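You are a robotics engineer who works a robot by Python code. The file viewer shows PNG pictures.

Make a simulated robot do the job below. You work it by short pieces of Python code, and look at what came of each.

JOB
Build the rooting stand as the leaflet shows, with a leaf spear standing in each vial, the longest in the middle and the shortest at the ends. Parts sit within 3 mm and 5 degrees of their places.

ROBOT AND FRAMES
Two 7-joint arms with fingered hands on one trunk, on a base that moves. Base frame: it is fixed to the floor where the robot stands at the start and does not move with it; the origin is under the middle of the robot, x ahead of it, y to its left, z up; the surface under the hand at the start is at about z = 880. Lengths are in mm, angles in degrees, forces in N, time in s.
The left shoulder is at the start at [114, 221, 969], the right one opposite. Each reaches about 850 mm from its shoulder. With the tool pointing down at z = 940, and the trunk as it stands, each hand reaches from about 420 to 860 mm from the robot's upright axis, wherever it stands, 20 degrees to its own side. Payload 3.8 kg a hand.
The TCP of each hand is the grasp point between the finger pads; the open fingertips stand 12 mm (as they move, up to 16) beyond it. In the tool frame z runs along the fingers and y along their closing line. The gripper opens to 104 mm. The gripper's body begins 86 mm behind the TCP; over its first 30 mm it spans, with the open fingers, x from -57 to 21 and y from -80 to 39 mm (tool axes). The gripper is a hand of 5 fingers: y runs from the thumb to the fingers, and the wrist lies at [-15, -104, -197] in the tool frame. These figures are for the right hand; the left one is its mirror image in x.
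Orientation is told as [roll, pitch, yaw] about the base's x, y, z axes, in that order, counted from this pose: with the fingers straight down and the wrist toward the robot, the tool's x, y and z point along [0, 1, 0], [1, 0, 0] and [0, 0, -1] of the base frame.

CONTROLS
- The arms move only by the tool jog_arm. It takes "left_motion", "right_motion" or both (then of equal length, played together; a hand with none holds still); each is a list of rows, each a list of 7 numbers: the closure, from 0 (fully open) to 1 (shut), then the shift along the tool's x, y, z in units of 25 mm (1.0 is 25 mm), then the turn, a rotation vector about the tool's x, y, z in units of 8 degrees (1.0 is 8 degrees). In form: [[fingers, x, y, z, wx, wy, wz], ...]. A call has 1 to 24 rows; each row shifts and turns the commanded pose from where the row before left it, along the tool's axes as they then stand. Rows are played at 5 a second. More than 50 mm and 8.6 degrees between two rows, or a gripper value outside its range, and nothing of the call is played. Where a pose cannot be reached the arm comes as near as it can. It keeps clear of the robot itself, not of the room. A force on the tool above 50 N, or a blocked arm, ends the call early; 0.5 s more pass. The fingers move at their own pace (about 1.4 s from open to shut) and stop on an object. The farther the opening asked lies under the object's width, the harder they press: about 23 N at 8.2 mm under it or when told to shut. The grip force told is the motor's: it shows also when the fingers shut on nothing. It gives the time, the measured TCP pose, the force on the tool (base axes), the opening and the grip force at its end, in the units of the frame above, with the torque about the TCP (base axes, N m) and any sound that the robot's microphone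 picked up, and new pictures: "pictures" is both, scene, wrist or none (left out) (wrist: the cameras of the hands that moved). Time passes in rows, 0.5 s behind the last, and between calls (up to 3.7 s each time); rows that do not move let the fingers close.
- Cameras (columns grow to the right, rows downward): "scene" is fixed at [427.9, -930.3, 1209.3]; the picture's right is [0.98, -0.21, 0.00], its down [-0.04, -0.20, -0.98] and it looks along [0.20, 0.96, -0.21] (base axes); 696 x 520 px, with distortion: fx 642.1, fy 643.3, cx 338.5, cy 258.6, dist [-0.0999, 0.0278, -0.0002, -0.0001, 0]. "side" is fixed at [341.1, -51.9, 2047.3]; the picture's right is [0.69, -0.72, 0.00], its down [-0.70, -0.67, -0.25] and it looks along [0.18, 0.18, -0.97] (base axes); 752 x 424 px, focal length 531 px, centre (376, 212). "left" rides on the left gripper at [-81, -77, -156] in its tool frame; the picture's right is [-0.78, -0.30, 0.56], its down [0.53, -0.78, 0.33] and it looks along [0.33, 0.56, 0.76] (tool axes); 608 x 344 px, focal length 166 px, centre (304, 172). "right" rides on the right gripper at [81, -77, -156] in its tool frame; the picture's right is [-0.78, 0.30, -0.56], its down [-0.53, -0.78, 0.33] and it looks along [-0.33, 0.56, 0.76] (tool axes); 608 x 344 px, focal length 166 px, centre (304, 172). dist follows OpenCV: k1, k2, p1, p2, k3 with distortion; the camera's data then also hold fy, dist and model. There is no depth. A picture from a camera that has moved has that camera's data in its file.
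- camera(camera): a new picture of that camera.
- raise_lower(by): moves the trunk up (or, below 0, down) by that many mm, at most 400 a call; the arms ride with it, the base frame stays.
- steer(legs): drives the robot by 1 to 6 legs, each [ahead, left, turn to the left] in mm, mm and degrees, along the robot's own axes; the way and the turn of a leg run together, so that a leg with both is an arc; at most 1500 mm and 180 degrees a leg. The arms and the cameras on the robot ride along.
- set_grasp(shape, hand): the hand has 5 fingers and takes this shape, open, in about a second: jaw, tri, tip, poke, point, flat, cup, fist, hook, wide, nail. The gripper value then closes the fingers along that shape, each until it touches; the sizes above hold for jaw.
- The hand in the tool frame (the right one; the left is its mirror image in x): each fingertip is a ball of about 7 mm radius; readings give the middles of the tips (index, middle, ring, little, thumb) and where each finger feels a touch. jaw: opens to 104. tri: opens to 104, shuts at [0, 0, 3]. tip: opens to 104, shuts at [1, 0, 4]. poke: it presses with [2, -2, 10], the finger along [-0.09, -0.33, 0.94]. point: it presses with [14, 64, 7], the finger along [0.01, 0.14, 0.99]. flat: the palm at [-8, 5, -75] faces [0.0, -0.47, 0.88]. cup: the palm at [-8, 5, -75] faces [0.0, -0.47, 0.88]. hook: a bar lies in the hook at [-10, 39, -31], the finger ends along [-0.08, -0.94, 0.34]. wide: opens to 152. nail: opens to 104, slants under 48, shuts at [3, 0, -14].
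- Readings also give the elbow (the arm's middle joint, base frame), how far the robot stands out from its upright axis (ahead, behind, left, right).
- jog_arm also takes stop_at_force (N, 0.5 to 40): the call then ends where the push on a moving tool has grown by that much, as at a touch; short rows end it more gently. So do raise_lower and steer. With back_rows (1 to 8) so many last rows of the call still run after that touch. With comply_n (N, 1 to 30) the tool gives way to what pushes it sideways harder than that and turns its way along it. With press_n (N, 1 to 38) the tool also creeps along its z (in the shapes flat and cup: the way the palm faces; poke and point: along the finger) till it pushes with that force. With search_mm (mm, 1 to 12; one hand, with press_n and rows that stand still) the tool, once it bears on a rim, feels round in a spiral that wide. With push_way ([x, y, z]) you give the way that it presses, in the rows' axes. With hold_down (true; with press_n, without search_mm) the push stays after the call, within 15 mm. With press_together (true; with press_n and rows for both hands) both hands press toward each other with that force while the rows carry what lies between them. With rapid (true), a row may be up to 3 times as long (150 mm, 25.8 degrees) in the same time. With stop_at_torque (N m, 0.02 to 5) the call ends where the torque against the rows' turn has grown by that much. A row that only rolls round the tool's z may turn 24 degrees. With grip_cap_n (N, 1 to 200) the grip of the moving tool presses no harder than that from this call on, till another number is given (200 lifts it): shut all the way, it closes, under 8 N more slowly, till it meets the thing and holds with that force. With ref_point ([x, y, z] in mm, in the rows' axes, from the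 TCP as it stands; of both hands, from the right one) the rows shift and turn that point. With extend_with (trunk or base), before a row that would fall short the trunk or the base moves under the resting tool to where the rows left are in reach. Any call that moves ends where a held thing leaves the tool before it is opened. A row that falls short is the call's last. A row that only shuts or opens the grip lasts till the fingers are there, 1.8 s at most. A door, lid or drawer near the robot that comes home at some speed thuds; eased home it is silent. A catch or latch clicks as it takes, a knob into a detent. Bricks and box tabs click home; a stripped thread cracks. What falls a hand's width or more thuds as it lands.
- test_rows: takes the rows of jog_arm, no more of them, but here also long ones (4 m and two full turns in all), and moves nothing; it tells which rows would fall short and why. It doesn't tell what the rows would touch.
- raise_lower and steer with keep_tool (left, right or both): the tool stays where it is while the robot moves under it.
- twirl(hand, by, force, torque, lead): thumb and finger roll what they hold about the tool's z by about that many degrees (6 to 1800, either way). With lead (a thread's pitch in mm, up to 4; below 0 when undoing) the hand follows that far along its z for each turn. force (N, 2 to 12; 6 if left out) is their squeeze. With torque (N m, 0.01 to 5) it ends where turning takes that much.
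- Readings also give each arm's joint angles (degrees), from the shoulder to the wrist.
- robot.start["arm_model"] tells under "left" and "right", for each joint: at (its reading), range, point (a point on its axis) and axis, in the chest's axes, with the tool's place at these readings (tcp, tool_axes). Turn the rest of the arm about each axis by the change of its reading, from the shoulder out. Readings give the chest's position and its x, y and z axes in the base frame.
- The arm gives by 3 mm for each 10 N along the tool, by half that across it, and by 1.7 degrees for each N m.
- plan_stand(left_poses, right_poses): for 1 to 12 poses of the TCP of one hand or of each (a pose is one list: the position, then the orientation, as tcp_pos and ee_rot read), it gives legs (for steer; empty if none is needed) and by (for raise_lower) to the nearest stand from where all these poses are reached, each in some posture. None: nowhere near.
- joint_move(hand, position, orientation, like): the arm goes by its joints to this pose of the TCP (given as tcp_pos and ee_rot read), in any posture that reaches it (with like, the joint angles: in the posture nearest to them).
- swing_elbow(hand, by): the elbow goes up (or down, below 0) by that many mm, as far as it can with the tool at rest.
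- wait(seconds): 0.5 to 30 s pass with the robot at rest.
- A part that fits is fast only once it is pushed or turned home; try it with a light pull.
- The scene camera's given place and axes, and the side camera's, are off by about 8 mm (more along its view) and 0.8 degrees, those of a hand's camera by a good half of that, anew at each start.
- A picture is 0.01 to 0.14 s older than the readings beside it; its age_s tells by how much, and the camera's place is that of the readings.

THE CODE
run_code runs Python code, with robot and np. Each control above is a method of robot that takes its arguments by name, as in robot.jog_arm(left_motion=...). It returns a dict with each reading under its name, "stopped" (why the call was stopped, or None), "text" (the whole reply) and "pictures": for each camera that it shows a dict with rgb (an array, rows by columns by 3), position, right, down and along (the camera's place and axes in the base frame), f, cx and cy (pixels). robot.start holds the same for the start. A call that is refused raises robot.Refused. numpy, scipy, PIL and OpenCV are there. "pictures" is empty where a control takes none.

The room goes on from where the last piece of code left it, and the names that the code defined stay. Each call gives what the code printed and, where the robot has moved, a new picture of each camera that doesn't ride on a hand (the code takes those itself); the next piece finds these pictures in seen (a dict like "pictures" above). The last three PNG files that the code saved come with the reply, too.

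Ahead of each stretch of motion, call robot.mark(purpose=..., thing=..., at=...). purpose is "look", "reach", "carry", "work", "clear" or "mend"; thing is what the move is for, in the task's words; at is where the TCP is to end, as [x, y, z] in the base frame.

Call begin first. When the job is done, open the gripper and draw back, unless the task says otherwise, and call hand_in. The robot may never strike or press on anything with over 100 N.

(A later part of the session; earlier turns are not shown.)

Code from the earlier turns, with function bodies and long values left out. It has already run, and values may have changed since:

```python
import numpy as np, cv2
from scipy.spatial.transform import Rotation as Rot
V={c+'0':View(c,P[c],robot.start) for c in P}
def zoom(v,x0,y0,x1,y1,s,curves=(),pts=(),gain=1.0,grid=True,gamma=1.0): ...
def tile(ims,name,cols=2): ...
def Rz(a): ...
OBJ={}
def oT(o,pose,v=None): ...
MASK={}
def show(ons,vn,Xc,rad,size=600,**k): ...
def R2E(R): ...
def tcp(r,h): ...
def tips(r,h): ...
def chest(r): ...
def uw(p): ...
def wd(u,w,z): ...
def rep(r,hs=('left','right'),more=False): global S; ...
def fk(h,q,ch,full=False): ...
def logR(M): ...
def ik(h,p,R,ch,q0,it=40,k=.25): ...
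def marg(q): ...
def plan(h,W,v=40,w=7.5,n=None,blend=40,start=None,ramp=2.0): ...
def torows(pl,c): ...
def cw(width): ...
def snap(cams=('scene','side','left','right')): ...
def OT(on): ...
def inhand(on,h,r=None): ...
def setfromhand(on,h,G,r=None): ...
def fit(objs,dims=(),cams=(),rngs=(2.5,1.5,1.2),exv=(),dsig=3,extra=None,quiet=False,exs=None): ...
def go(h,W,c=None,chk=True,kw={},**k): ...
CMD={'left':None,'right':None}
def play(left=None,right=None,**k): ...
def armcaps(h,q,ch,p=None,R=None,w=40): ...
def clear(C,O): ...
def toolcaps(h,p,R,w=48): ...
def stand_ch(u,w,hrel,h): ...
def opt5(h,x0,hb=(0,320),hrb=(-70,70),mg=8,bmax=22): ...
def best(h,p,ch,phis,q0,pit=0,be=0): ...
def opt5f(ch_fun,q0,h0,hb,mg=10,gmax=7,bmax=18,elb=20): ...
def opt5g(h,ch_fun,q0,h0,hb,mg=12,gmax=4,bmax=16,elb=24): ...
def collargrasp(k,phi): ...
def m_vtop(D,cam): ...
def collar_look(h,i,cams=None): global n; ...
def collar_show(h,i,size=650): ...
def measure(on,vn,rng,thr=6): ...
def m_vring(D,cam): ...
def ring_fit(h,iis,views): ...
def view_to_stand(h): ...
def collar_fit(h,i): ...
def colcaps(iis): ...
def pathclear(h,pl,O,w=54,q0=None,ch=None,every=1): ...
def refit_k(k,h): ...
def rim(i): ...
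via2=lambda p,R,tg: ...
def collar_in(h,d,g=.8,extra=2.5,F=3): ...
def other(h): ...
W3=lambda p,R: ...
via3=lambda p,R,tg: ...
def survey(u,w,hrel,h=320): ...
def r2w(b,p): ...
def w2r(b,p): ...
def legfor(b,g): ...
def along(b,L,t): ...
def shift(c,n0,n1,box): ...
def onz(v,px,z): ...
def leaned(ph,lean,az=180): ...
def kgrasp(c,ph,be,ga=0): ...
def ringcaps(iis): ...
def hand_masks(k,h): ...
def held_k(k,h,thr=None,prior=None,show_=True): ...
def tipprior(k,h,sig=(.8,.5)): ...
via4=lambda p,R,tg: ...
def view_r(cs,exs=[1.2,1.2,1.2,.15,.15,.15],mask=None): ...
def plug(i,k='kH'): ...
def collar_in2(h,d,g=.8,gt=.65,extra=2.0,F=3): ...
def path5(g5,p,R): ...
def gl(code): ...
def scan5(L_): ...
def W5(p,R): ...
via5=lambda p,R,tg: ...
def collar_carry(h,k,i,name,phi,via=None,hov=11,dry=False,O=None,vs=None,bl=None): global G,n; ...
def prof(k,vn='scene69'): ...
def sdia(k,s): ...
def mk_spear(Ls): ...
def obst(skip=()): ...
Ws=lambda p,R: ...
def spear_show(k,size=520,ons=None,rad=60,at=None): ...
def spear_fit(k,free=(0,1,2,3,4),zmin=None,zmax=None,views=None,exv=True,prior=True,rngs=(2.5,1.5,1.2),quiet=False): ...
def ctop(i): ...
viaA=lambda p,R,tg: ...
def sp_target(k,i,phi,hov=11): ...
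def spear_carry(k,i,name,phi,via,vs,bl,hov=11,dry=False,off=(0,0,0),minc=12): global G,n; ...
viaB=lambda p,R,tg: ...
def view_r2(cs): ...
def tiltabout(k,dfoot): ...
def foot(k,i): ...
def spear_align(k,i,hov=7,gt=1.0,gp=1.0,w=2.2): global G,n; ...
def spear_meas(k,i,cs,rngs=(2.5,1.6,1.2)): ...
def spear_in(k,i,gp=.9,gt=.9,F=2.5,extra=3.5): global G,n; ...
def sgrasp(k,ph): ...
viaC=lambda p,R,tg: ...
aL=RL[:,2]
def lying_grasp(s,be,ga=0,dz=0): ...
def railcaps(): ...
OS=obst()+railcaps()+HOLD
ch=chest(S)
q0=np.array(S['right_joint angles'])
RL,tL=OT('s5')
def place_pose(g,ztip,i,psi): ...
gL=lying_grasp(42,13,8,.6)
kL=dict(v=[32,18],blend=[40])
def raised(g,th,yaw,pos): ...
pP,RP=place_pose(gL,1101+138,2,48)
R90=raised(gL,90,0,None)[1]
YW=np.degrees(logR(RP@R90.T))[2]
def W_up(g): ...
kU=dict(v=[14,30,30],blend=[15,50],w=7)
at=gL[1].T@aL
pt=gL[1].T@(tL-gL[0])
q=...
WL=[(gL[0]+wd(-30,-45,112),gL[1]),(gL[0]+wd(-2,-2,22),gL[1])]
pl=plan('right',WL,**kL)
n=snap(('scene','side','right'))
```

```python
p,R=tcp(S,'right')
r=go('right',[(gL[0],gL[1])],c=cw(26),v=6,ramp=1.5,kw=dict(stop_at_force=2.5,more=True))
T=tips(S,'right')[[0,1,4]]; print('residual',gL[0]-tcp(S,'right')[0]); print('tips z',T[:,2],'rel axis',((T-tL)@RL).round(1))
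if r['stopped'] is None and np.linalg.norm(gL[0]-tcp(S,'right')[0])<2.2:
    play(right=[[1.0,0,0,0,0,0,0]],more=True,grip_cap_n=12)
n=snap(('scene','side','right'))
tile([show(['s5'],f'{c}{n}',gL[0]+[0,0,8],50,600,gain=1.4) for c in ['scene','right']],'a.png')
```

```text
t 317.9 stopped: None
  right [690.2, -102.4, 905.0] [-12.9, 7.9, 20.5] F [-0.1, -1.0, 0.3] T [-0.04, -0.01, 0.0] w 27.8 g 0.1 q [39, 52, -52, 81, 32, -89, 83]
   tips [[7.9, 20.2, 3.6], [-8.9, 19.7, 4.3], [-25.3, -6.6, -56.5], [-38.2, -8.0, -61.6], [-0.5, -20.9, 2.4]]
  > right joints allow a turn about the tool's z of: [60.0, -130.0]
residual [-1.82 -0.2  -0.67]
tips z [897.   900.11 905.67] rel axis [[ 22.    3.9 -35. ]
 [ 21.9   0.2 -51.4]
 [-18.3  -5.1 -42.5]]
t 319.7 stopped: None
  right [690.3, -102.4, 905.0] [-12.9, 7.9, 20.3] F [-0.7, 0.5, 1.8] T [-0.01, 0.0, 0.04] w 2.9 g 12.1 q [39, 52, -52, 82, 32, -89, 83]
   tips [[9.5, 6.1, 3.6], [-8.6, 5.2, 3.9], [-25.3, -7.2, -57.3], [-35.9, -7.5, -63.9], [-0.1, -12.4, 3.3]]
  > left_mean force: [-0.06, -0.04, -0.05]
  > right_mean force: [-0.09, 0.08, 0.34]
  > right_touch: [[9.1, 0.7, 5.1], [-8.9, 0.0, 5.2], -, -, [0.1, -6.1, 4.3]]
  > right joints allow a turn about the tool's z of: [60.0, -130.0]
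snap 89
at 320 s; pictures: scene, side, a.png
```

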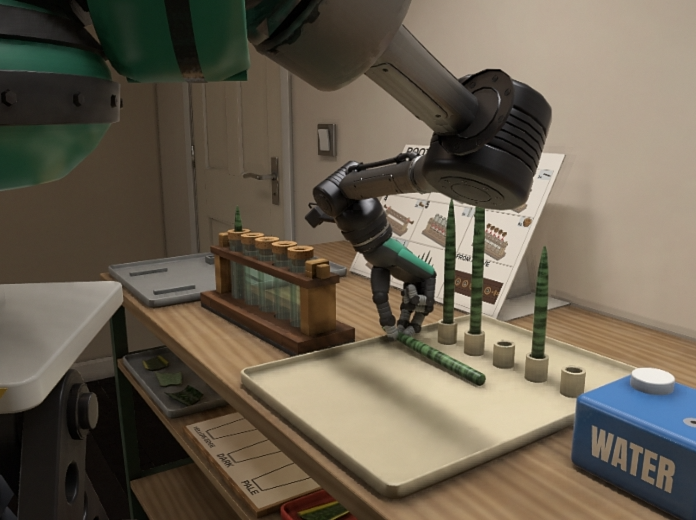

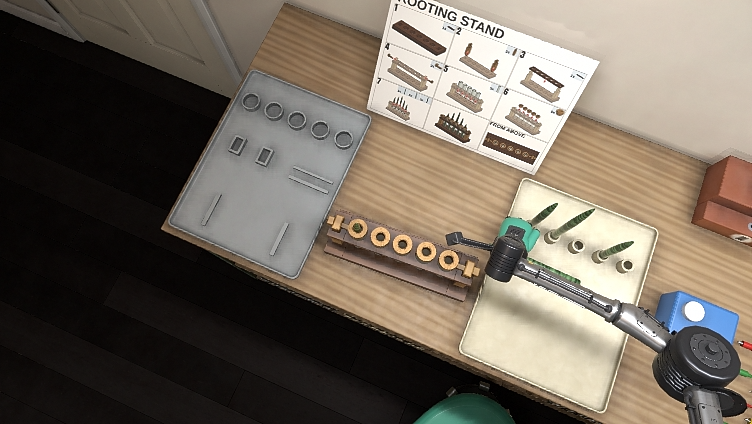

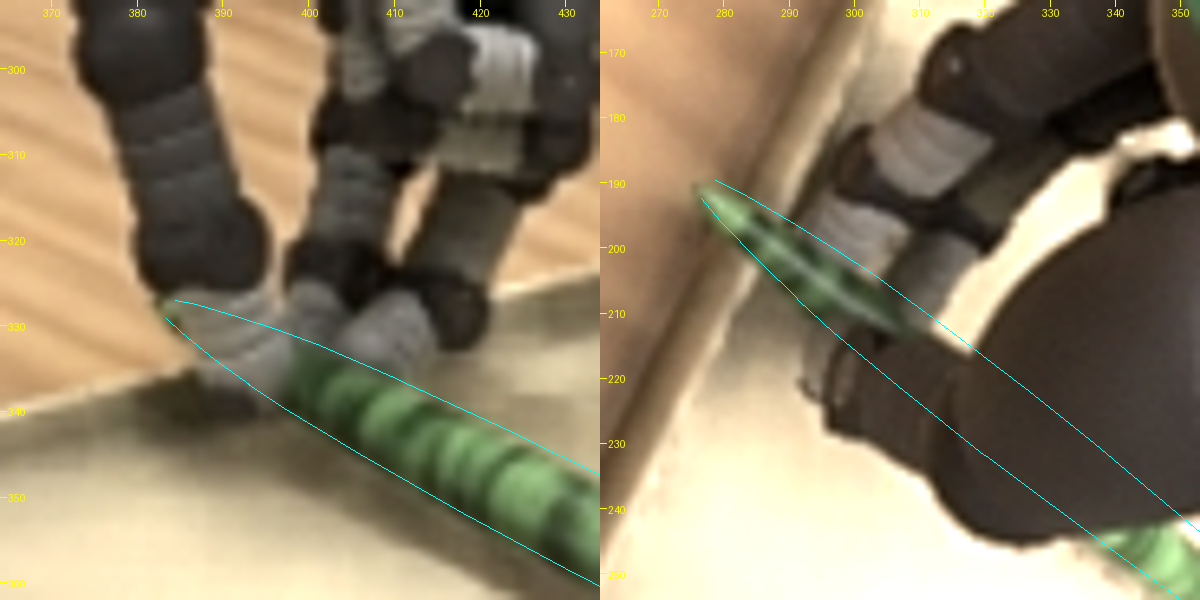

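```python
o=OBJ['s5']; o['views']=[f'scene{n}',f'right{n}']; o['free']=[0,2,3,5]
o['keep']=lambda P,vn:((P[:,2]<-66)&(P[:,2]>-208)) if 'scene' in vn else ((P[:,2]<-5)&(P[:,2]>-34))
MASK[('s5',f'scene{n}')]=[];MASK[('s5',f'right{n}')]=[]
fit(['s5'],rngs=(2.5,1.5,1.2)); RL,tL=OT('s5'); aL=RL[:,2]; g0=tcp(S,'right'); G=inhand('s5','right'); print(G[0][:,2],G[1])
ftL=tL-aL*209.5
def about_foot(th,lift=0):
    R1=raised(g0,th,0,None)[1]; Rr=R1@g0[1].T; return (ftL+Rr@(g0[0]-ftL)+[0,0,lift],R1)
robot.mark(purpose='mend',thing='medium leaf spear that fell on the tray',at=about_foot(20)[0].tolist())
go('right',[about_foot(10,.5),about_foot(20,1)],v=12,w=4,blend=10,ramp=2,kw=dict(more=True))
n=snap(('scene','side','right')); setfromhand('s5','right',G)
tile([show(['s5'],f'scene{n}',ftL+wd(0,90,35),130,650,gain=1.4),show(['s5'],f'right{n}',tcp(S,'right')[0],55,650,gain=1.4)],'a.png')
```

```text
s5 [674.02 -64.32 901.84 -90.17   0.    15.79] sd [0.82 1.   1.14 1.71]
s5/scene89:46,0.18 s5/right89:11,0.14
[ 0.97  0.08 -0.23] [41.08 -1.61 -5.91]
t 321.7 stopped: None
  right [694.0, -113.0, 962.8] [7.6, 6.2, 23.0] F [0.0, 0.2, 0.7] T [-0.02, 0.02, 0.01] w 2.1 g 12.5 q [26, 72, -43, 104, 38, -73, 98]
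   tips [[8.4, 5.9, 4.2], [-10.3, 3.9, 3.6], [-24.2, -4.9, -66.4], [-36.5, -5.9, -71.3], [0.1, -10.5, 2.7]]
  > right_touch: [[8.7, 2.4, 4.4], [-8.8, 0.9, 6.1], -, -, [-0.1, -6.5, 4.0]]
  > right joints allow a turn about the tool's z of: [110.0, -50.0]
snap 90
at 322 s; pictures: scene, side, a.png
```

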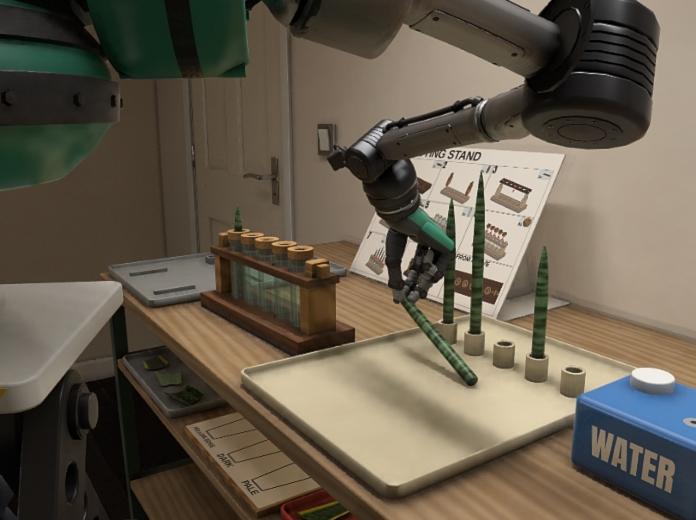

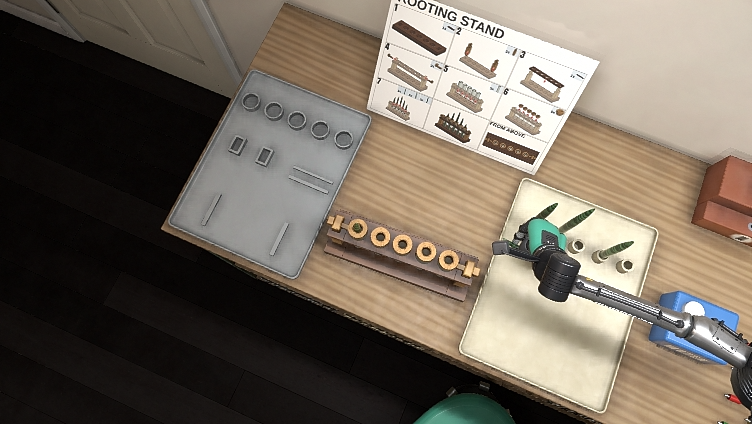

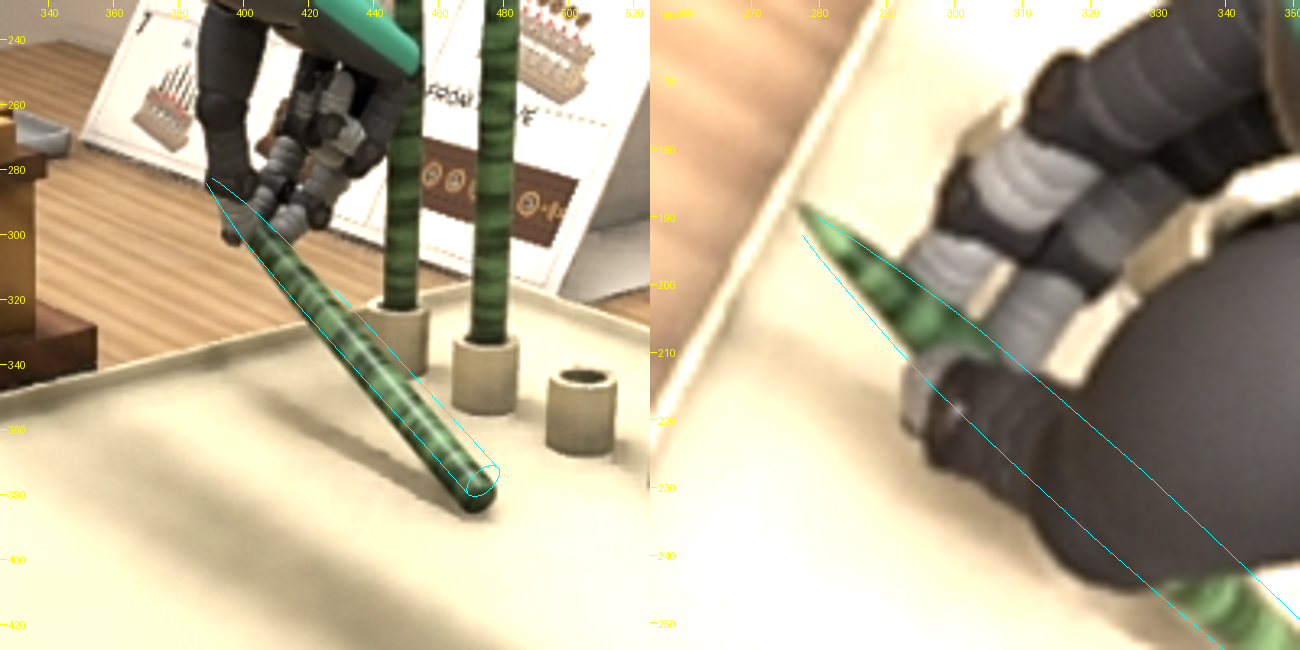

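```python
def set_axis(on,tip,ft):
    z_=(tip-ft)/np.linalg.norm(tip-ft); Rk,tk=OT(on); Rn=Rot.from_rotvec(np.cross(Rk[:,2],z_)).as_matrix()@Rk
    OBJ[on]['pose']=np.r_[tip,Rot.from_matrix(Rn).as_euler('xyz',degrees=True)]
f0=onz(V[f'scene{n}'],(471.5,381.3),894.0); print('foot',f0,uw(f0),'before',uw(ftL))
p,R=tcp(S,'right'); gp=p+R@[0,-2.6,5.2]; a_=(gp-f0)/np.linalg.norm(gp-f0); print('grip to foot',np.linalg.norm(gp-f0),'incl',np.degrees(np.arcsin(a_[2])),'az',np.degrees(np.arctan2(a_[1],a_[0]))-21,'axis in tool',R.T@a_)
set_axis('s5',f0+a_*209.5,f0)
tile([show(['s5'],f'scene{n}',f0+wd(0,90,35),130,650,gain=1.4),show(['s5'],f'right{n}',p,55,650,gain=1.4),show(['s5'],f'side{n}',f0+wd(0,90,35),130,650,gain=1.2)],'a.png',cols=3)
RL,tL=OT('s5'); aL=RL[:,2]; g0=tcp(S,'right'); G=inhand('s5','right'); th0=np.degrees(np.arcsin(aL[2]))
def about_foot(th,lift=0,slide=0,yaw=0):
    R1=raised(g0,th,yaw,None)[1]; Rr=R1@g0[1].T; f_=np.r_[f0[:2],886.8+7.2*np.cos(np.radians(th))]+wd(0,slide,lift); return (f_+Rr@(g0[0]-f0),R1)
def showpl(pl,q=None):
    q=np.array(S['right_joint angles']) if q is None else q
    for p_,R_ in zip(pl[0],pl[1]):
        q,e=ik('right',p_,R_,chest(S),q,it=14,k=.05); tp=p_+R_@G[1]; ft=tp-(R_@G[0])[:,2]*209.5
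        print(np.round(uw(p_)),round(e,1),np.round(q),clear(armcaps('right',q,chest(S),p_,R_,w=10),OS),'foot',np.round(uw(ft)),'elb',np.round(uw(fk('right',q,chest(S),True)[2][3])))
    return q
for sl in (0,100):
    Wr=[about_foot(th,.8,sl*((th-th0)/(90-th0))**1.5) for th in np.linspace(th0,90,11)[1:]]
    print('slide',sl); q=showpl(plan('right',Wr,v=25,w=7,blend=8))
```

```text
foot [ 730.37 -262.99  894.  ] [ 587.61 -507.26  894.  ] before [ 587.17 -510.22  902.45]
grip to foot 167.24840526446235 incl 22.482733270562623 az 83.82019170171893 axis in tool [ 0.96  0.09 -0.27]
slide 0
[ 607. -354.  963.] 0.0 [ 26.  72. -43. 104.  38. -73.  98.] (np.float64(13.6), 'fing', 't1') foot [ 588. -507.  894.] elb [ 491. -717. 1240.]
[ 607. -356.  967.] 0.0 [ 25.  74. -42. 105.  39. -71.  99.] (np.float64(13.9), 'fing', 't1') foot [ 588. -507.  894.] elb [ 491. -724. 1248.]
[ 606. -364.  980.] 0.0 [ 21.  81. -41. 110.  39. -64. 106.] (np.float64(15.8), 'fing', 't1') foot [ 588. -507.  894.] elb [ 492. -744. 1275.]
[ 605. -375.  996.] 0.0 [ 16.  91. -41. 115.  37. -53. 117.] (np.float64(18.3), 'fing', 't1') foot [ 588. -507.  893.] elb [ 490. -763. 1318.]
[ 604. -388. 1011.] 0.0 [ 14. 100. -45. 120.  29. -42. 132.] (np.float64(20.8), 'fing', 't2') foot [ 588. -507.  893.] elb [ 484. -773. 1362.]
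[ 602. -402. 1023.] 0.0 [ 18. 106. -54. 123.  15. -35. 150.] (np.float64(21.0), 'fing', 't2') foot [ 588. -507.  892.] elb [ 473. -784. 1390.]
[ 600. -418. 1034.] 0.0 [ 30. 109. -70. 125.  -3. -31. 166.] (np.float64(24.9), 'fing', 't2') foot [ 588. -507.  891.] elb [ 460. -805. 1395.]
[ 599. -436. 1043.] 0.0 [  61.  113. -100.  126.  -15.  -27.  169.] (np.float64(36.5), 'fing', 't2') foot [ 588. -507.  891.] elb [ 433. -849. 1366.]
[ 597. -454. 1050.] 0.0 [  87.  121. -123.  126.  -24.  -20.  168.] (np.float64(39.4), 'curl', 't4') foot [ 588. -507.  890.] elb [ 391. -889. 1320.]
[ 595. -473. 1054.] 0.0 [ 103.  134. -134.  125.  -32.  -10.  167.] (np.float64(39.6), 'fing', 't4') foot [ 588. -507.  889.] elb [ 338. -913. 1267.]
[ 592. -492. 1056.] 0.5 [ 115.  147. -137.  122.  -36.    2.  162.] (np.float64(36.1), 'fing', 't4') foot [ 588. -507.  888.] elb [ 281. -914. 1213.]
[ 591. -507. 1057.] 2.8 [ 112.  147. -139.  119.   27.   10.  101.] (np.float64(38.7), 'fing', 't4') foot [ 588. -507.  888.] elb [ 278. -918. 1221.]
[ 590. -512. 1056.] 0.0 [ 111.  146. -139.  118.   37.   14.   93.] (np.float64(40.5), 'fing', 't4') foot [ 588. -507.  888.] elb [ 281. -920. 1228.]
slide 100
[ 607. -354.  963.] 0.0 [ 26.  72. -43. 104.  38. -73.  98.] (np.float64(13.6), 'fing', 't1') foot [ 588. -507.  894.] elb [ 491. -717. 1240.]
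[ 607. -356.  967.] 0.0 [ 25.  74. -42. 105.  38. -71.  99.] (np.float64(13.9), 'fing', 't1') foot [ 588. -507.  894.] elb [ 491. -724. 1247.]
[ 606. -360.  980.] 0.0 [ 21.  80. -41. 110.  39. -64. 105.] (np.float64(15.7), 'fing', 't1') foot [ 588. -504.  894.] elb [ 492. -741. 1271.]
[ 605. -365.  996.] 0.0 [ 17.  88. -41. 114.  37. -55. 115.] (np.float64(17.0), 'fing', 't1') foot [ 588. -498.  893.] elb [ 491. -759. 1307.]
[ 604. -371. 1011.] 0.0 [ 14.  96. -43. 118.  31. -45. 128.] (np.float64(20.3), 'fing', 't1') foot [ 588. -491.  893.] elb [ 487. -769. 1342.]
[ 602. -377. 1023.] 0.0 [ 15. 101. -48. 121.  20. -38. 144.] (np.float64(25.2), 'fing', 't2') foot [ 588. -482.  892.] elb [ 481. -776. 1368.]
[ 600. -383. 1034.] 0.0 [ 21. 104. -58. 123.   5. -34. 160.] (np.float64(24.2), 'fing', 't2') foot [ 588. -472.  891.] elb [ 475. -786. 1379.]
[ 599. -389. 1043.] 0.0 [ 43. 105. -80. 124.  -9. -32. 170.] (np.float64(24.9), 'fing', 't2') foot [ 588. -461.  891.] elb [ 464. -809. 1366.]
[ 597. -395. 1050.] 0.0 [  83.  109. -119.  124.  -19.  -29.  170.] (np.float64(27.4), 'fing', 't2') foot [ 588. -449.  890.] elb [ 440. -844. 1323.]
[ 595. -401. 1054.] 0.0 [ 108.  118. -139.  123.  -27.  -23.  169.] (np.float64(30.9), 'fing', 't2') foot [ 588. -436.  889.] elb [ 405. -871. 1272.]
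[ 592. -407. 1056.] 6.2 [ 120.  129. -147.  122.  -38.  -16.  171.] (np.float64(35.0), 'fing', 't2') foot [ 588. -422.  888.] elb [ 366. -882. 1223.]
[ 591. -411. 1057.] 30.6 [ 128.  140. -147.  120.  -41.   -8.  167.] (np.float64(38.7), 'fing', 't2') foot [ 588. -411.  888.] elb [ 324. -880. 1178.]
[ 590. -412. 1056.] 32.5 [ 131.  145. -147.  119.  -35.   -4.  158.] (np.float64(40.0), 'fing', 't2') foot [ 588. -407.  888.] elb [ 307. -875. 1160.]
at 322 s; pictures: a.png
```

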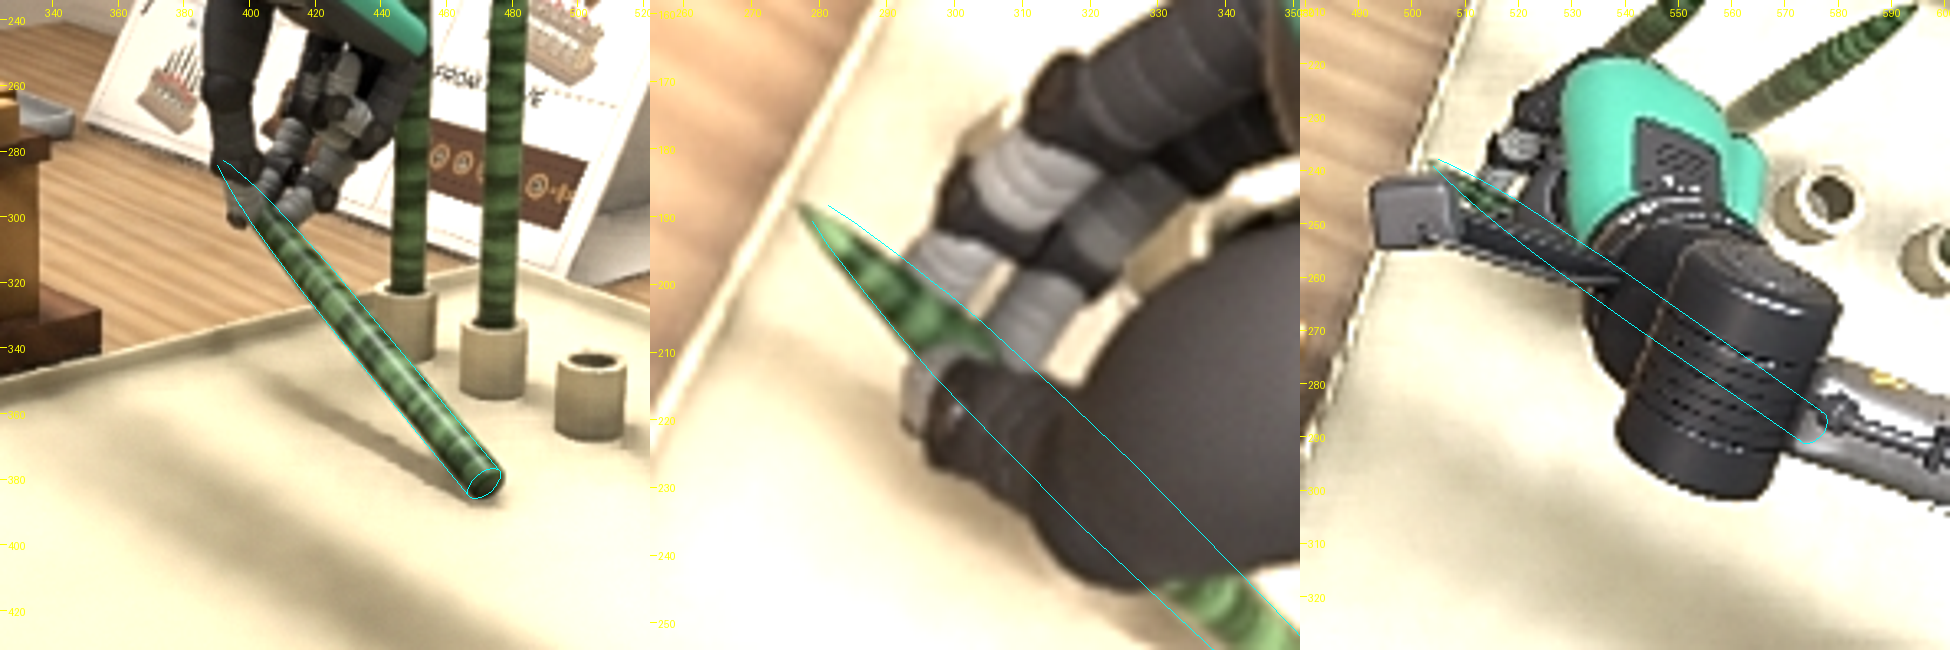

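```python
gpL=g0[0]+g0[1]@[0,-2.6,5.2]; Lg=np.linalg.norm(gpL-f0)
def trail(th,gxy,yaw,lift=.8):
    R1=raised(g0,th,yaw,None)[1]; z=886.8+7.2*np.cos(np.radians(th))+Lg*np.sin(np.radians(th))+lift
    return (np.r_[gxy[:2],z]-R1@[0,-2.6,5.2],R1)
def Wtrail(du,dw,yaw,pw=1.):
    ths=np.linspace(th0,90,11)[1:]; f_=(ths-th0)/(90-th0)
    return [trail(th,gpL+wd(du*min(1,t*2),dw*t,0),yaw*t**pw) for th,t in zip(ths,f_)]
for du,dw,yaw in [(-14,8,0),(-14,8,-25),(-14,8,-40)]:
    Wr=Wtrail(du,dw,yaw); print(du,dw,yaw); pl=plan('right',Wr,v=25,w=7,blend=8); q=showpl(pl)
    print(robot.test_rows(right_motion=torows(pl,1.0))['text'].split('right fingertips')[0][:500])
```

```text
-14 8 0
[ 607. -354.  963.] 0.0 [ 26.  72. -43. 104.  38. -73.  98.] (np.float64(13.6), 'fing', 't1') foot [ 588. -507.  894.] elb [ 491. -717. 1240.]
[ 607. -354.  967.] 0.0 [ 25.  74. -42. 105.  38. -71.  99.] (np.float64(14.4), 'fing', 't1') foot [ 587. -505.  894.] elb [ 491. -722. 1246.]
[ 605. -354.  980.] 0.0 [ 22.  78. -41. 109.  38. -65. 105.] (np.float64(16.8), 'fing', 't1') foot [ 586. -498.  894.] elb [ 492. -737. 1265.]
[ 602. -354.  996.] 0.0 [ 18.  85. -40. 113.  37. -57. 113.] (np.float64(20.3), 'fing', 't1') foot [ 584. -487.  893.] elb [ 492. -753. 1292.]
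[ 599. -353. 1011.] 0.0 [ 16.  91. -41. 117.  32. -49. 124.] (np.float64(24.1), 'fing', 't1') foot [ 583. -473.  893.] elb [ 490. -763. 1320.]
[ 596. -353. 1023.] 0.0 [ 14.  96. -44. 120.  23. -43. 138.] (np.float64(27.2), 'fing', 't1') foot [ 581. -458.  892.] elb [ 487. -769. 1343.]
[ 593. -353. 1034.] 0.0 [ 16.  99. -48. 122.  10. -38. 153.] (np.float64(30.8), 'fing', 't1') foot [ 581. -442.  891.] elb [ 484. -774. 1357.]
[ 593. -352. 1043.] 0.0 [ 21. 100. -57. 122.  -4. -37. 168.] (np.float64(32.7), 'fing', 't1') foot [ 582. -424.  891.] elb [ 481. -780. 1358.]
[ 593. -352. 1050.] 0.1 [  72.   99. -107.  122.  -15.  -35.  172.] (np.float64(33.8), 'fing', 't1') foot [ 584. -406.  890.] elb [ 469. -804. 1327.]
[ 593. -352. 1054.] 0.0 [ 115.  107. -147.  121.  -24.  -31.  172.] (np.float64(34.6), 'fing', 't1') foot [ 586. -386.  889.] elb [ 447. -829. 1278.]
[ 593. -351. 1056.] 58.2 [ 122.  113. -147.  121.  -32.  -28.  172.] (np.float64(34.8), 'fing', 't1') foot [ 588. -366.  888.] elb [ 429. -842. 1255.]
[ 593. -351. 1057.] 104.6 [ 130.  123. -147.  120.  -39.  -22.  172.] (np.float64(34.8), 'fing', 't1') foot [ 590. -351.  888.] elb [ 398. -854. 1216.]
[ 593. -351. 1056.] 116.0 [ 133.  128. -147.  119.  -41.  -19.  172.] (np.float64(34.8), 'fing', 't1') foot [ 590. -346.  888.] elb [ 382. -857. 1197.]
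every row is in reach

-14 8 -25
[ 607. -354.  963.] 0.0 [ 26.  72. -43. 104.  38. -73.  98.] (np.float64(13.6), 'fing', 't1') foot [ 588. -507.  894.] elb [ 491. -717. 1240.]
[ 607. -354.  967.] 0.0 [ 25.  73. -42. 105.  38. -72. 100.] (np.float64(14.4), 'fing', 't1') foot [ 586. -505.  894.] elb [ 491. -721. 1244.]
[ 605. -354.  979.] 0.0 [ 23.  77. -41. 109.  38. -68. 106.] (np.float64(17.3), 'fing', 't1') foot [ 580. -498.  894.] elb [ 492. -733. 1259.]
[ 602. -354.  993.] 0.0 [ 20.  82. -40. 113.  36. -63. 115.] (np.float64(21.5), 'fing', 't1') foot [ 574. -487.  893.] elb [ 492. -747. 1279.]
[ 599. -354. 1007.] 0.0 [ 17.  86. -40. 117.  31. -59. 126.] (np.float64(24.5), 'fing', 't1') foot [ 568. -475.  893.] elb [ 491. -756. 1299.]
[ 597. -354. 1019.] 0.0 [ 15.  90. -41. 120.  25. -57. 138.] (np.float64(28.7), 'fing', 't1') foot [ 564. -461.  892.] elb [ 490. -762. 1316.]
[ 594. -353. 1030.] 0.0 [ 14.  93. -42. 123.  17. -56. 150.] (np.float64(33.8), 'fing', 't1') foot [ 561. -446.  892.] elb [ 489. -766. 1327.]
[ 592. -353. 1039.] 0.0 [ 13.  94. -45. 125.   9. -57. 161.] (np.float64(39.2), 'fing', 't1') foot [ 561. -430.  891.] elb [ 488. -767. 1332.]
[ 592. -353. 1046.] 0.0 [ 15.  94. -49. 127.   0. -59. 171.] (np.float64(44.0), 'fing', 't1') foot [ 564. -413.  890.] elb [ 488. -768. 1329.]
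[ 592. -353. 1051.] 17.4 [ 49.  92. -84. 127.  -7. -63. 172.] (np.float64(48.1), 'fing', 't1') foot [ 569. -396.  890.] elb [ 487. -770. 1317.]
[ 591. -352. 1055.] 42.7 [ 52.  90. -90. 127. -13. -67. 172.] (np.float64(50.8), 'fing', 't1') foot [ 574. -379.  889.] elb [ 489. -765. 1310.]
[ 591. -352. 1056.] 0.0 [-30.  65.  -3. 125. -30. -63. 172.] (np.float64(52.9), 'fing', 't1') foot [ 582. -362.  888.] elb [ 436. -807. 1207.]
[ 591. -351. 1057.] 0.0 [-29.  52.  -1. 123. -39. -59. 168.] (np.float64(54.2), 'fing', 't1') foot [ 588. -350.  888.] elb [ 394. -813. 1157.]
[ 591. -351. 1056.] 0.0 [-28.  46.   0. 122. -43. -56. 166.] (np.float64(54.5), 'fing', 't1') foot [ 590. -346.  888.] elb [ 372. -812. 1137.]
every row is in reach

-14 8 -40
[ 607. -354.  963.] 0.0 [ 26.  72. -43. 104.  38. -73.  98.] (np.float64(13.6), 'fing', 't1') foot [ 588. -507.  894.] elb [ 491. -717. 1240.]
[ 607. -354.  966.] 0.0 [ 25.  73. -42. 105.  38. -72. 100.] (np.float64(14.5), 'fing', 't1') foot [ 585. -505.  894.] elb [ 491. -721. 1244.]
[ 605. -354.  977.] 0.0 [ 23.  76. -41. 108.  37. -70. 106.] (np.float64(17.4), 'fing', 't1') foot [ 578. -498.  894.] elb [ 492. -731. 1255.]
[ 602. -354.  991.] 0.0 [ 21.  80. -40. 112.  35. -67. 116.] (np.float64(21.1), 'fing', 't1') foot [ 569. -488.  893.] elb [ 492. -742. 1271.]
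[ 600. -354. 1004.] 0.0 [ 18.  83. -40. 116.  32. -65. 126.] (np.float64(24.4), 'fing', 't1') foot [ 561. -476.  893.] elb [ 492. -751. 1286.]
[ 597. -354. 1015.] 0.0 [ 16.  86. -40. 120.  27. -64. 136.] (np.float64(28.9), 'fing', 't1') foot [ 555. -462.  892.] elb [ 491. -756. 1298.]
[ 595. -354. 1025.] 0.0 [ 14.  88. -40. 123.  21. -64. 147.] (np.float64(34.5), 'fing', 't1') foot [ 551. -448.  892.] elb [ 491. -759. 1305.]
[ 592. -354. 1034.] 0.0 [ 13.  88. -41. 125.  14. -67. 156.] (np.float64(41.1), 'fing', 't1') foot [ 550. -433.  891.] elb [ 490. -760. 1306.]
[ 591. -353. 1042.] 0.0 [ 12.  87. -41. 126.   7. -70. 164.] (np.float64(47.0), 'fing', 't1') foot [ 551. -418.  891.] elb [ 490. -760. 1300.]
[ 591. -353. 1048.] 0.0 [  8.  85. -40. 127.   0. -74. 170.] (np.float64(50.7), 'fing', 't1') foot [ 556. -402.  890.] elb [ 489. -759. 1288.]
[ 591. -353. 1052.] 0.0 [ -7.  77. -24. 127.  -9. -79. 170.] (np.float64(53.5), 'fing', 't1') foot [ 562. -387.  889.] elb [ 477. -766. 1249.]
[ 590. -352. 1055.] 0.0 [-12.  67. -19. 126. -20. -81. 169.] (np.float64(55.8), 'fing', 't1') foot [ 570. -372.  889.] elb [ 455. -772. 1204.]
[ 590. -352. 1057.] 0.0 [-13.  57. -17. 123. -31. -82. 168.] (np.float64(57.0), 'tip', 't1') foot [ 579. -358.  888.] elb [ 428. -773. 1162.]
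[ 589. -351. 1057.] 0.0 [-14.  50. -16. 121. -40. -81. 167.] (np.float64(57.7), 'tip', 't1') foot [ 587. -349.  888.] elb [ 402. -769. 1132.]
[ 589. -351. 1056.] 0.0 [-14.  45. -14. 120. -44. -79. 166.] (np.float64(57.9), 'tip', 't1') foot [ 590. -346.  888.] elb [ 386. -768. 1117.]
every row is in reach
at 322 s; pictures: scene, side
```

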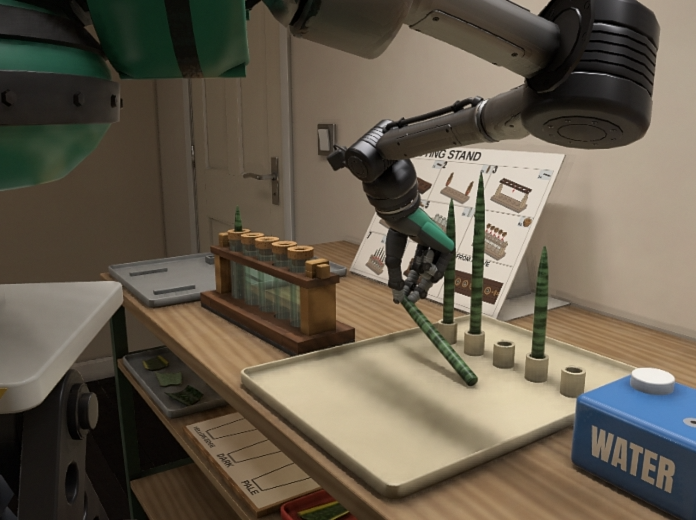

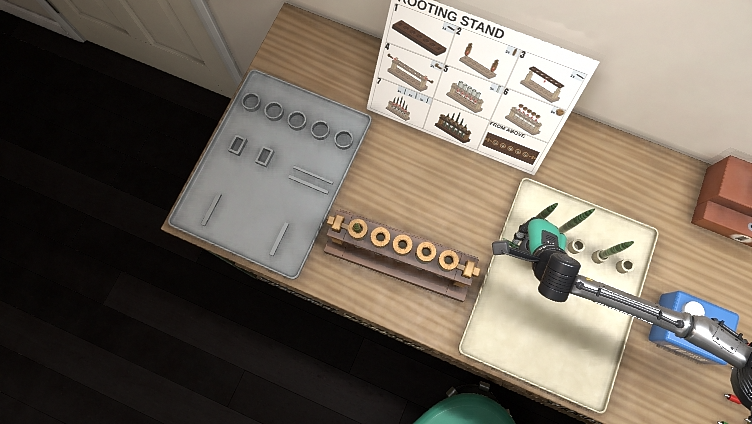

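```python
def with_elbow(q,z):
    q=np.array(q,float); p_,R_=fk('right',q,chest(S))
    for it in range(200):
        a,B,pts,ax=fk('right',q,chest(S),True); dz=z-pts[3][2]
        if abs(dz)<1: break
        J=np.vstack([np.cross(ax,a-pts).T,200*ax.T]); nv=np.linalg.svd(J)[2][-1]
        g_=(fk('right',q+nv*.1,chest(S),True)[2][3][2]-pts[3][2])/.1
        q=q+nv*np.clip(dz/g_,-2,2); q,e=ik('right',p_,R_,chest(S),q,it=3,k=0)
    return q
for z in (1160,1120):
    qs=with_elbow(S['right_joint angles'],z); print('elbow',z,np.round(qs))
    Wr=Wtrail(-14,8,-35); pl=plan('right',Wr,v=25,w=7,blend=8); q=showpl(pl,qs)
```

```text
elbow 1160 [  6.  55. -12. 104.  26. -82.  83.]
[ 607. -354.  963.] 0.0 [  7.  55. -12. 104.  26. -82.  83.] (np.float64(13.6), 'fing', 't1') foot [ 588. -507.  894.] elb [ 450. -718. 1160.]
[ 607. -354.  967.] 0.0 [  5.  55. -11. 105.  26. -81.  84.] (np.float64(14.5), 'fing', 't1') foot [ 585. -505.  894.] elb [ 449. -723. 1161.]
[ 605. -354.  979.] 0.0 [  1.  56.  -7. 109.  26. -79.  89.] (np.float64(17.7), 'fing', 't1') foot [ 578. -498.  894.] elb [ 447. -736. 1164.]
[ 602. -354.  993.] 0.0 [ -5.  57.  -2. 113.  24. -77.  96.] (np.float64(21.5), 'fing', 't1') foot [ 569. -486.  893.] elb [ 441. -752. 1165.]
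[ 599. -354. 1007.] 0.0 [-11.  56.   3. 117.  20. -75. 102.] (np.float64(25.1), 'fing', 't1') foot [ 562. -473.  893.] elb [ 432. -766. 1162.]
[ 596. -354. 1019.] 0.0 [-15.  53.   7. 121.  15. -73. 107.] (np.float64(30.1), 'fing', 't1') foot [ 557. -459.  892.] elb [ 419. -776. 1154.]
[ 593. -354. 1030.] 0.0 [-18.  50.   9. 124.   9. -71. 112.] (np.float64(36.2), 'fing', 't1') foot [ 554. -443.  892.] elb [ 404. -784. 1143.]
[ 592. -353. 1039.] 0.0 [-21.  45.   9. 126.   1. -69. 117.] (np.float64(42.6), 'fing', 't1') foot [ 554. -427.  891.] elb [ 386. -789. 1130.]
[ 591. -353. 1046.] 0.0 [-22.  41.   9. 127.  -7. -66. 122.] (np.float64(48.0), 'fing', 't1') foot [ 557. -410.  890.] elb [ 366. -790. 1116.]
[ 591. -353. 1051.] 0.0 [-22.  36.   8. 127. -17. -63. 127.] (np.float64(51.4), 'fing', 't1') foot [ 563. -393.  890.] elb [ 344. -788. 1101.]
[ 591. -352. 1055.] 0.0 [-22.  30.   7. 126. -28. -60. 133.] (np.float64(54.1), 'fing', 't1') foot [ 570. -376.  889.] elb [ 320. -783. 1086.]
[ 590. -352. 1056.] 0.0 [-22.  24.   5. 124. -39. -57. 139.] (np.float64(56.2), 'fing', 't1') foot [ 579. -360.  888.] elb [ 294. -774. 1073.]
[ 590. -351. 1057.] 0.0 [-21.  20.   4. 122. -49. -54. 145.] (np.float64(57.3), 'tip', 't1') foot [ 587. -349.  888.] elb [ 274. -764. 1063.]
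[ 590. -351. 1056.] 0.0 [-21.  18.   4. 121. -52. -53. 147.] (np.float64(57.6), 'tip', 't1') foot [ 590. -346.  888.] elb [ 265. -759. 1060.]
elbow 1120 [  4.  44.  -3. 104.  18. -86.  73.]
[ 607. -354.  963.] 0.0 [  4.  44.  -3. 104.  18. -86.  74.] (np.float64(13.6), 'fing', 't1') foot [ 588. -507.  894.] elb [ 419. -706. 1121.]
[ 607. -354.  967.] 0.0 [  3.  44.  -2. 105.  18. -85.  75.] (np.float64(14.5), 'fing', 't1') foot [ 585. -505.  894.] elb [ 417. -710. 1120.]
[ 605. -354.  979.] 0.0 [ -0.  44.   2. 109.  18. -84.  78.] (np.float64(17.7), 'fing', 't1') foot [ 578. -498.  894.] elb [ 411. -721. 1118.]
[ 602. -354.  993.] 0.0 [ -5.  42.   6. 113.  16. -81.  83.] (np.float64(21.5), 'fing', 't1') foot [ 569. -486.  893.] elb [ 400. -734. 1113.]
[ 599. -354. 1007.] 0.0 [ -8.  40.   9. 117.  13. -79.  88.] (np.float64(25.1), 'fing', 't1') foot [ 562. -473.  893.] elb [ 387. -745. 1107.]
[ 596. -354. 1019.] 0.0 [-12.  37.  11. 121.   9. -76.  92.] (np.float64(30.1), 'fing', 't1') foot [ 557. -459.  892.] elb [ 371. -753. 1099.]
[ 593. -354. 1030.] 0.0 [-15.  34.  13. 124.   4. -72.  97.] (np.float64(36.2), 'fing', 't1') foot [ 554. -443.  892.] elb [ 353. -760. 1091.]
[ 592. -353. 1039.] 0.0 [-17.  30.  13. 126.  -2. -68. 102.] (np.float64(42.6), 'fing', 't1') foot [ 554. -427.  891.] elb [ 333. -763. 1082.]
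[ 591. -353. 1046.] 0.0 [-18.  26.  13. 127. -10. -64. 107.] (np.float64(48.0), 'fing', 't1') foot [ 557. -410.  890.] elb [ 311. -763. 1073.]
[ 591. -353. 1051.] 0.0 [-19.  21.  12. 127. -18. -59. 112.] (np.float64(51.4), 'fing', 't1') foot [ 563. -393.  890.] elb [ 287. -760. 1065.]
[ 591. -352. 1055.] 0.0 [-20.  16.  11. 126. -28. -54. 118.] (np.float64(54.1), 'fing', 't1') foot [ 570. -376.  889.] elb [ 261. -753. 1056.]
[ 590. -352. 1056.] 0.0 [-20.   9.  11. 124. -40. -48. 126.] (np.float64(56.2), 'fing', 't1') foot [ 579. -360.  888.] elb [ 233. -740. 1049.]
[ 590. -351. 1057.] 0.0 [-19.   5.  11. 122. -50. -43. 133.] (np.float64(57.3), 'tip', 't1') foot [ 587. -349.  888.] elb [ 211. -728. 1045.]
[ 590. -351. 1056.] 0.0 [-19.   3.  11. 121. -54. -42. 135.] (np.float64(57.6), 'tip', 't1') foot [ 590. -346.  888.] elb [ 204. -722. 1044.]
at 322 s; pictures: none, as the robot has not moved
```

```python
robot.mark(purpose='mend',thing='medium leaf spear that fell on the tray',at=Wtrail(-14,8,-35)[-1][0].tolist())
r=rep(robot.swing_elbow(hand='right',by=-65),hs=('right',),more=True); CMD['right']=None; print(uw(S['right_elbow']))
if r['stopped'] is None and S['right_finger_force']>8:
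    Wr=Wtrail(-14,6,-35); go('right',Wr,c=1.0,v=25,w=6,blend=8,ramp=2.5,kw=dict(more=True)); print(uw(S['right_elbow']))
n=snap(('scene','side','right')); setfromhand('s5','right',G); Rk,tk=OT('s5'); print('axis',np.degrees(Rk[:2,2]))
tile([show(['s5'],f'{c}{n}',tk-[0,0,100],130,600,gain=1.3) for c in ('scene','side','right')],'a.png',cols=3)
```

```text
t 323.1 stopped: None
  right [694.0, -112.8, 964.4] [7.4, 6.0, 23.1] F [-0.6, -0.9, -0.3] T [-0.01, -0.02, -0.03] w 1.6 g 12.2 q [9, 59, -17, 104, 29, -80, 86]
   tips [[8.4, 5.9, 4.2], [-8.9, 4.0, 3.5], [-24.2, -4.9, -66.4], [-36.5, -5.9, -71.3], [0.1, -10.5, 2.7]]
  > right_touch: [[8.9, 2.3, 4.5], [-8.7, -0.2, 5.1], -, -, [-0.1, -6.2, 4.3]]
[ 461.13 -718.8  1177.3 ]
t 326.6 stopped: None
  right [676.6, -117.9, 1056.1] [74.5, -5.1, -11.5] F [0.6, 0.3, 2.6] T [-0.05, 0.0, 0.04] w 0.8 g 11.9 q [-22, 31, -2, 121, -49, -62, 156]
   tips [[8.4, 5.9, 4.2], [-8.9, 4.0, 3.5], [-24.2, -4.9, -66.4], [-36.5, -5.9, -71.3], [0.1, -10.5, 2.7]]
  > right_touch: [[9.5, 0.5, 4.4], [-9.9, -1.2, 5.2], -, -, [-0.6, -6.1, 4.3]]
  > right joints allow a turn about the tool's z of: [150.0, -170.0]
[ 323.51 -780.15 1085.  ]
snap 91
axis [-0.02 -0.22]
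at 327 s; pictures: scene, side, a.png
```

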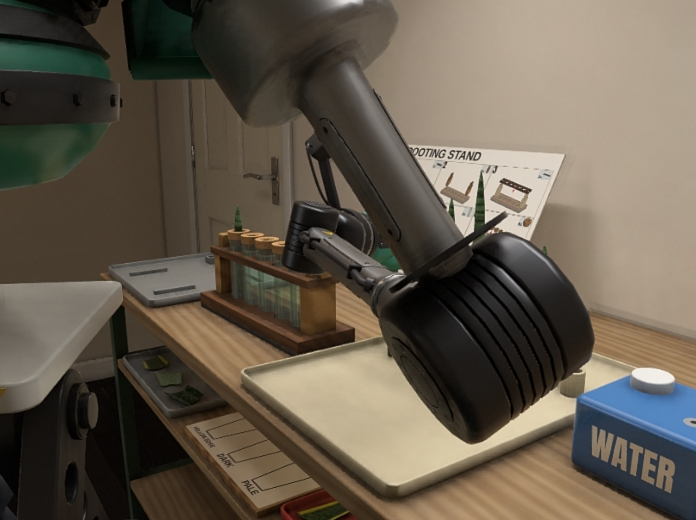

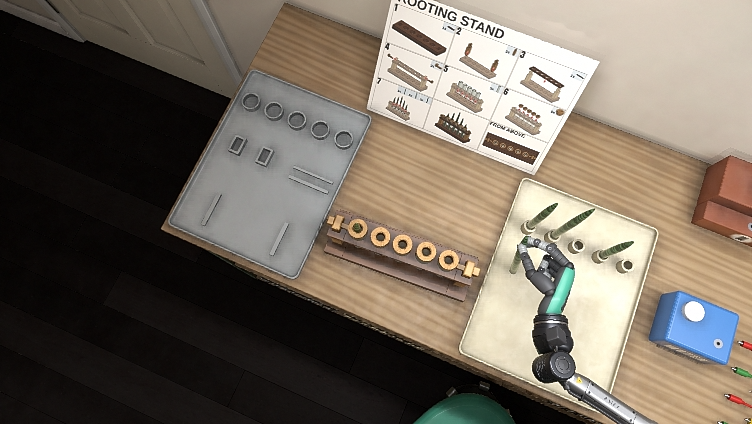

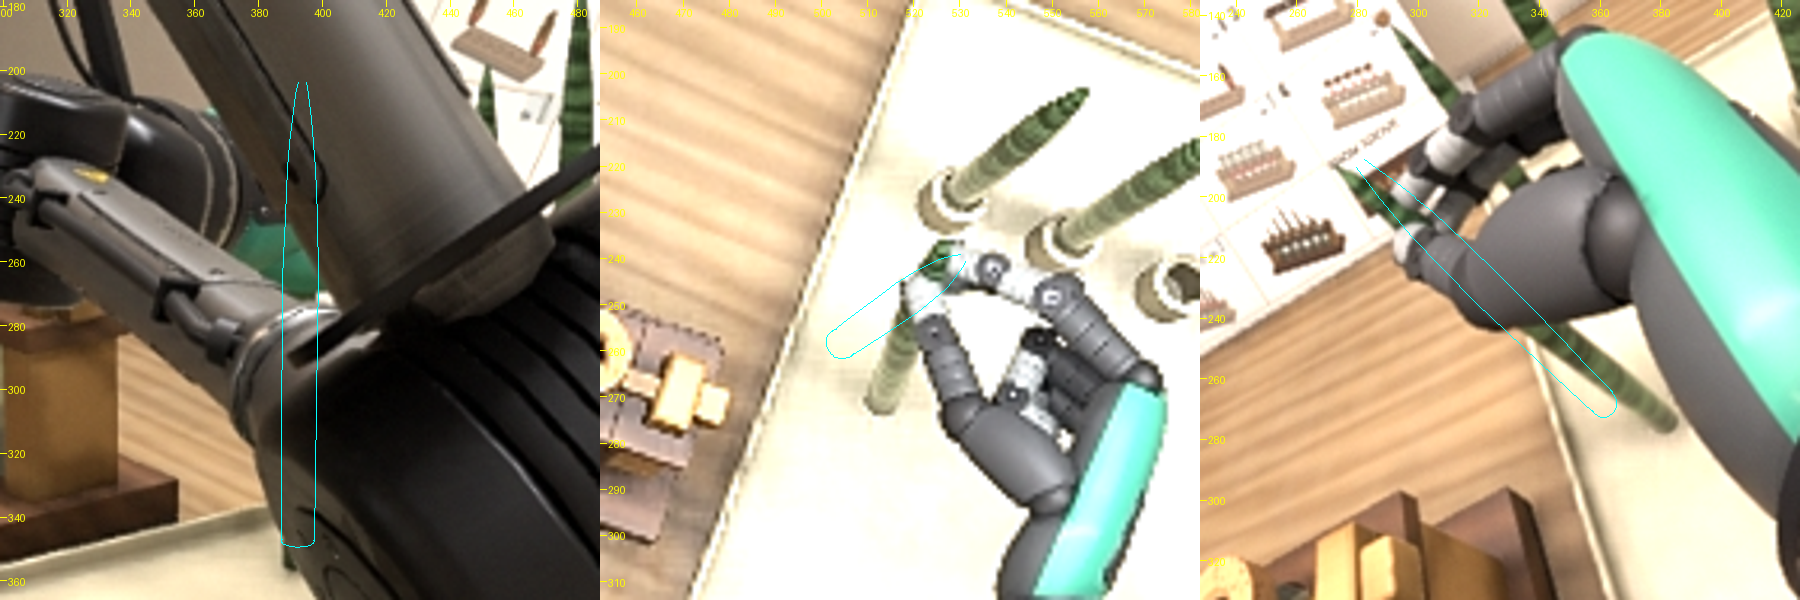

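```python
p,R=tcp(S,'right'); f1=onz(V[f'side{n}'],(512.2,272),888); f2=onz(V[f'right{n}'],(384,274),888); print(uw(f1),uw(f2))
gp=p+R@[0,-3,4.8]; f0=(f1+f2)/2; a_=(gp-f0)/np.linalg.norm(gp-f0); set_axis('s5',f0+a_*209.5,f0)
o=OBJ['s5']; o['views']=[f'side{n}',f'right{n}']; o['free']=[0,1,2,3,4]
o['keep']=lambda P,vn:((P[:,2]<-130)) if 'side' in vn else (((P[:,2]<-5)&(P[:,2]>-30))|(P[:,2]<-125))
MASK[('s5',f'side{n}')]=[];MASK[('s5',f'right{n}')]=[]
def gprior(po,D,cal,ex):
    Rk,tk=oT(o,po['s5']); q=(gp-tk)@Rk; return np.r_[q[:2]/1.,(q[2]+42.3)/1.5]
fit(['s5'],rngs=(2.5,1.5,1.2),extra=gprior); Rk,tk=OT('s5'); G=inhand('s5','right'); f0=tk-Rk[:,2]*209.5
print('foot',uw(f0),'grip',uw(gp),'lean',np.degrees(np.arccos(Rk[2,2])),'axis in tool',G[0][:,2],np.degrees(np.arcsin(G[0][1:,2])))
tile([show(['s5'],f'{c}{n}',tk-[0,0,100],120,650,gain=1.2) for c in ('side','right')],'a.png')
```

```text
[ 568.63 -372.06  888.  ] [ 569.11 -375.1   888.  ]
s5 [ 674.74 -103.39 1095.7   -10.96   -1.57  -19.53] sd [0.76 0.93 0.88 0.36 0.17]
s5/side91:33,0.29 s5/right91:40,0.34
foot [ 571.27 -372.24  890.09] grip [ 589.47 -347.1  1054.56] lean 11.065646099115567 axis in tool [ 0.99  0.09 -0.08] [ 5.   -4.37]
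at 327 s; pictures: a.png
```

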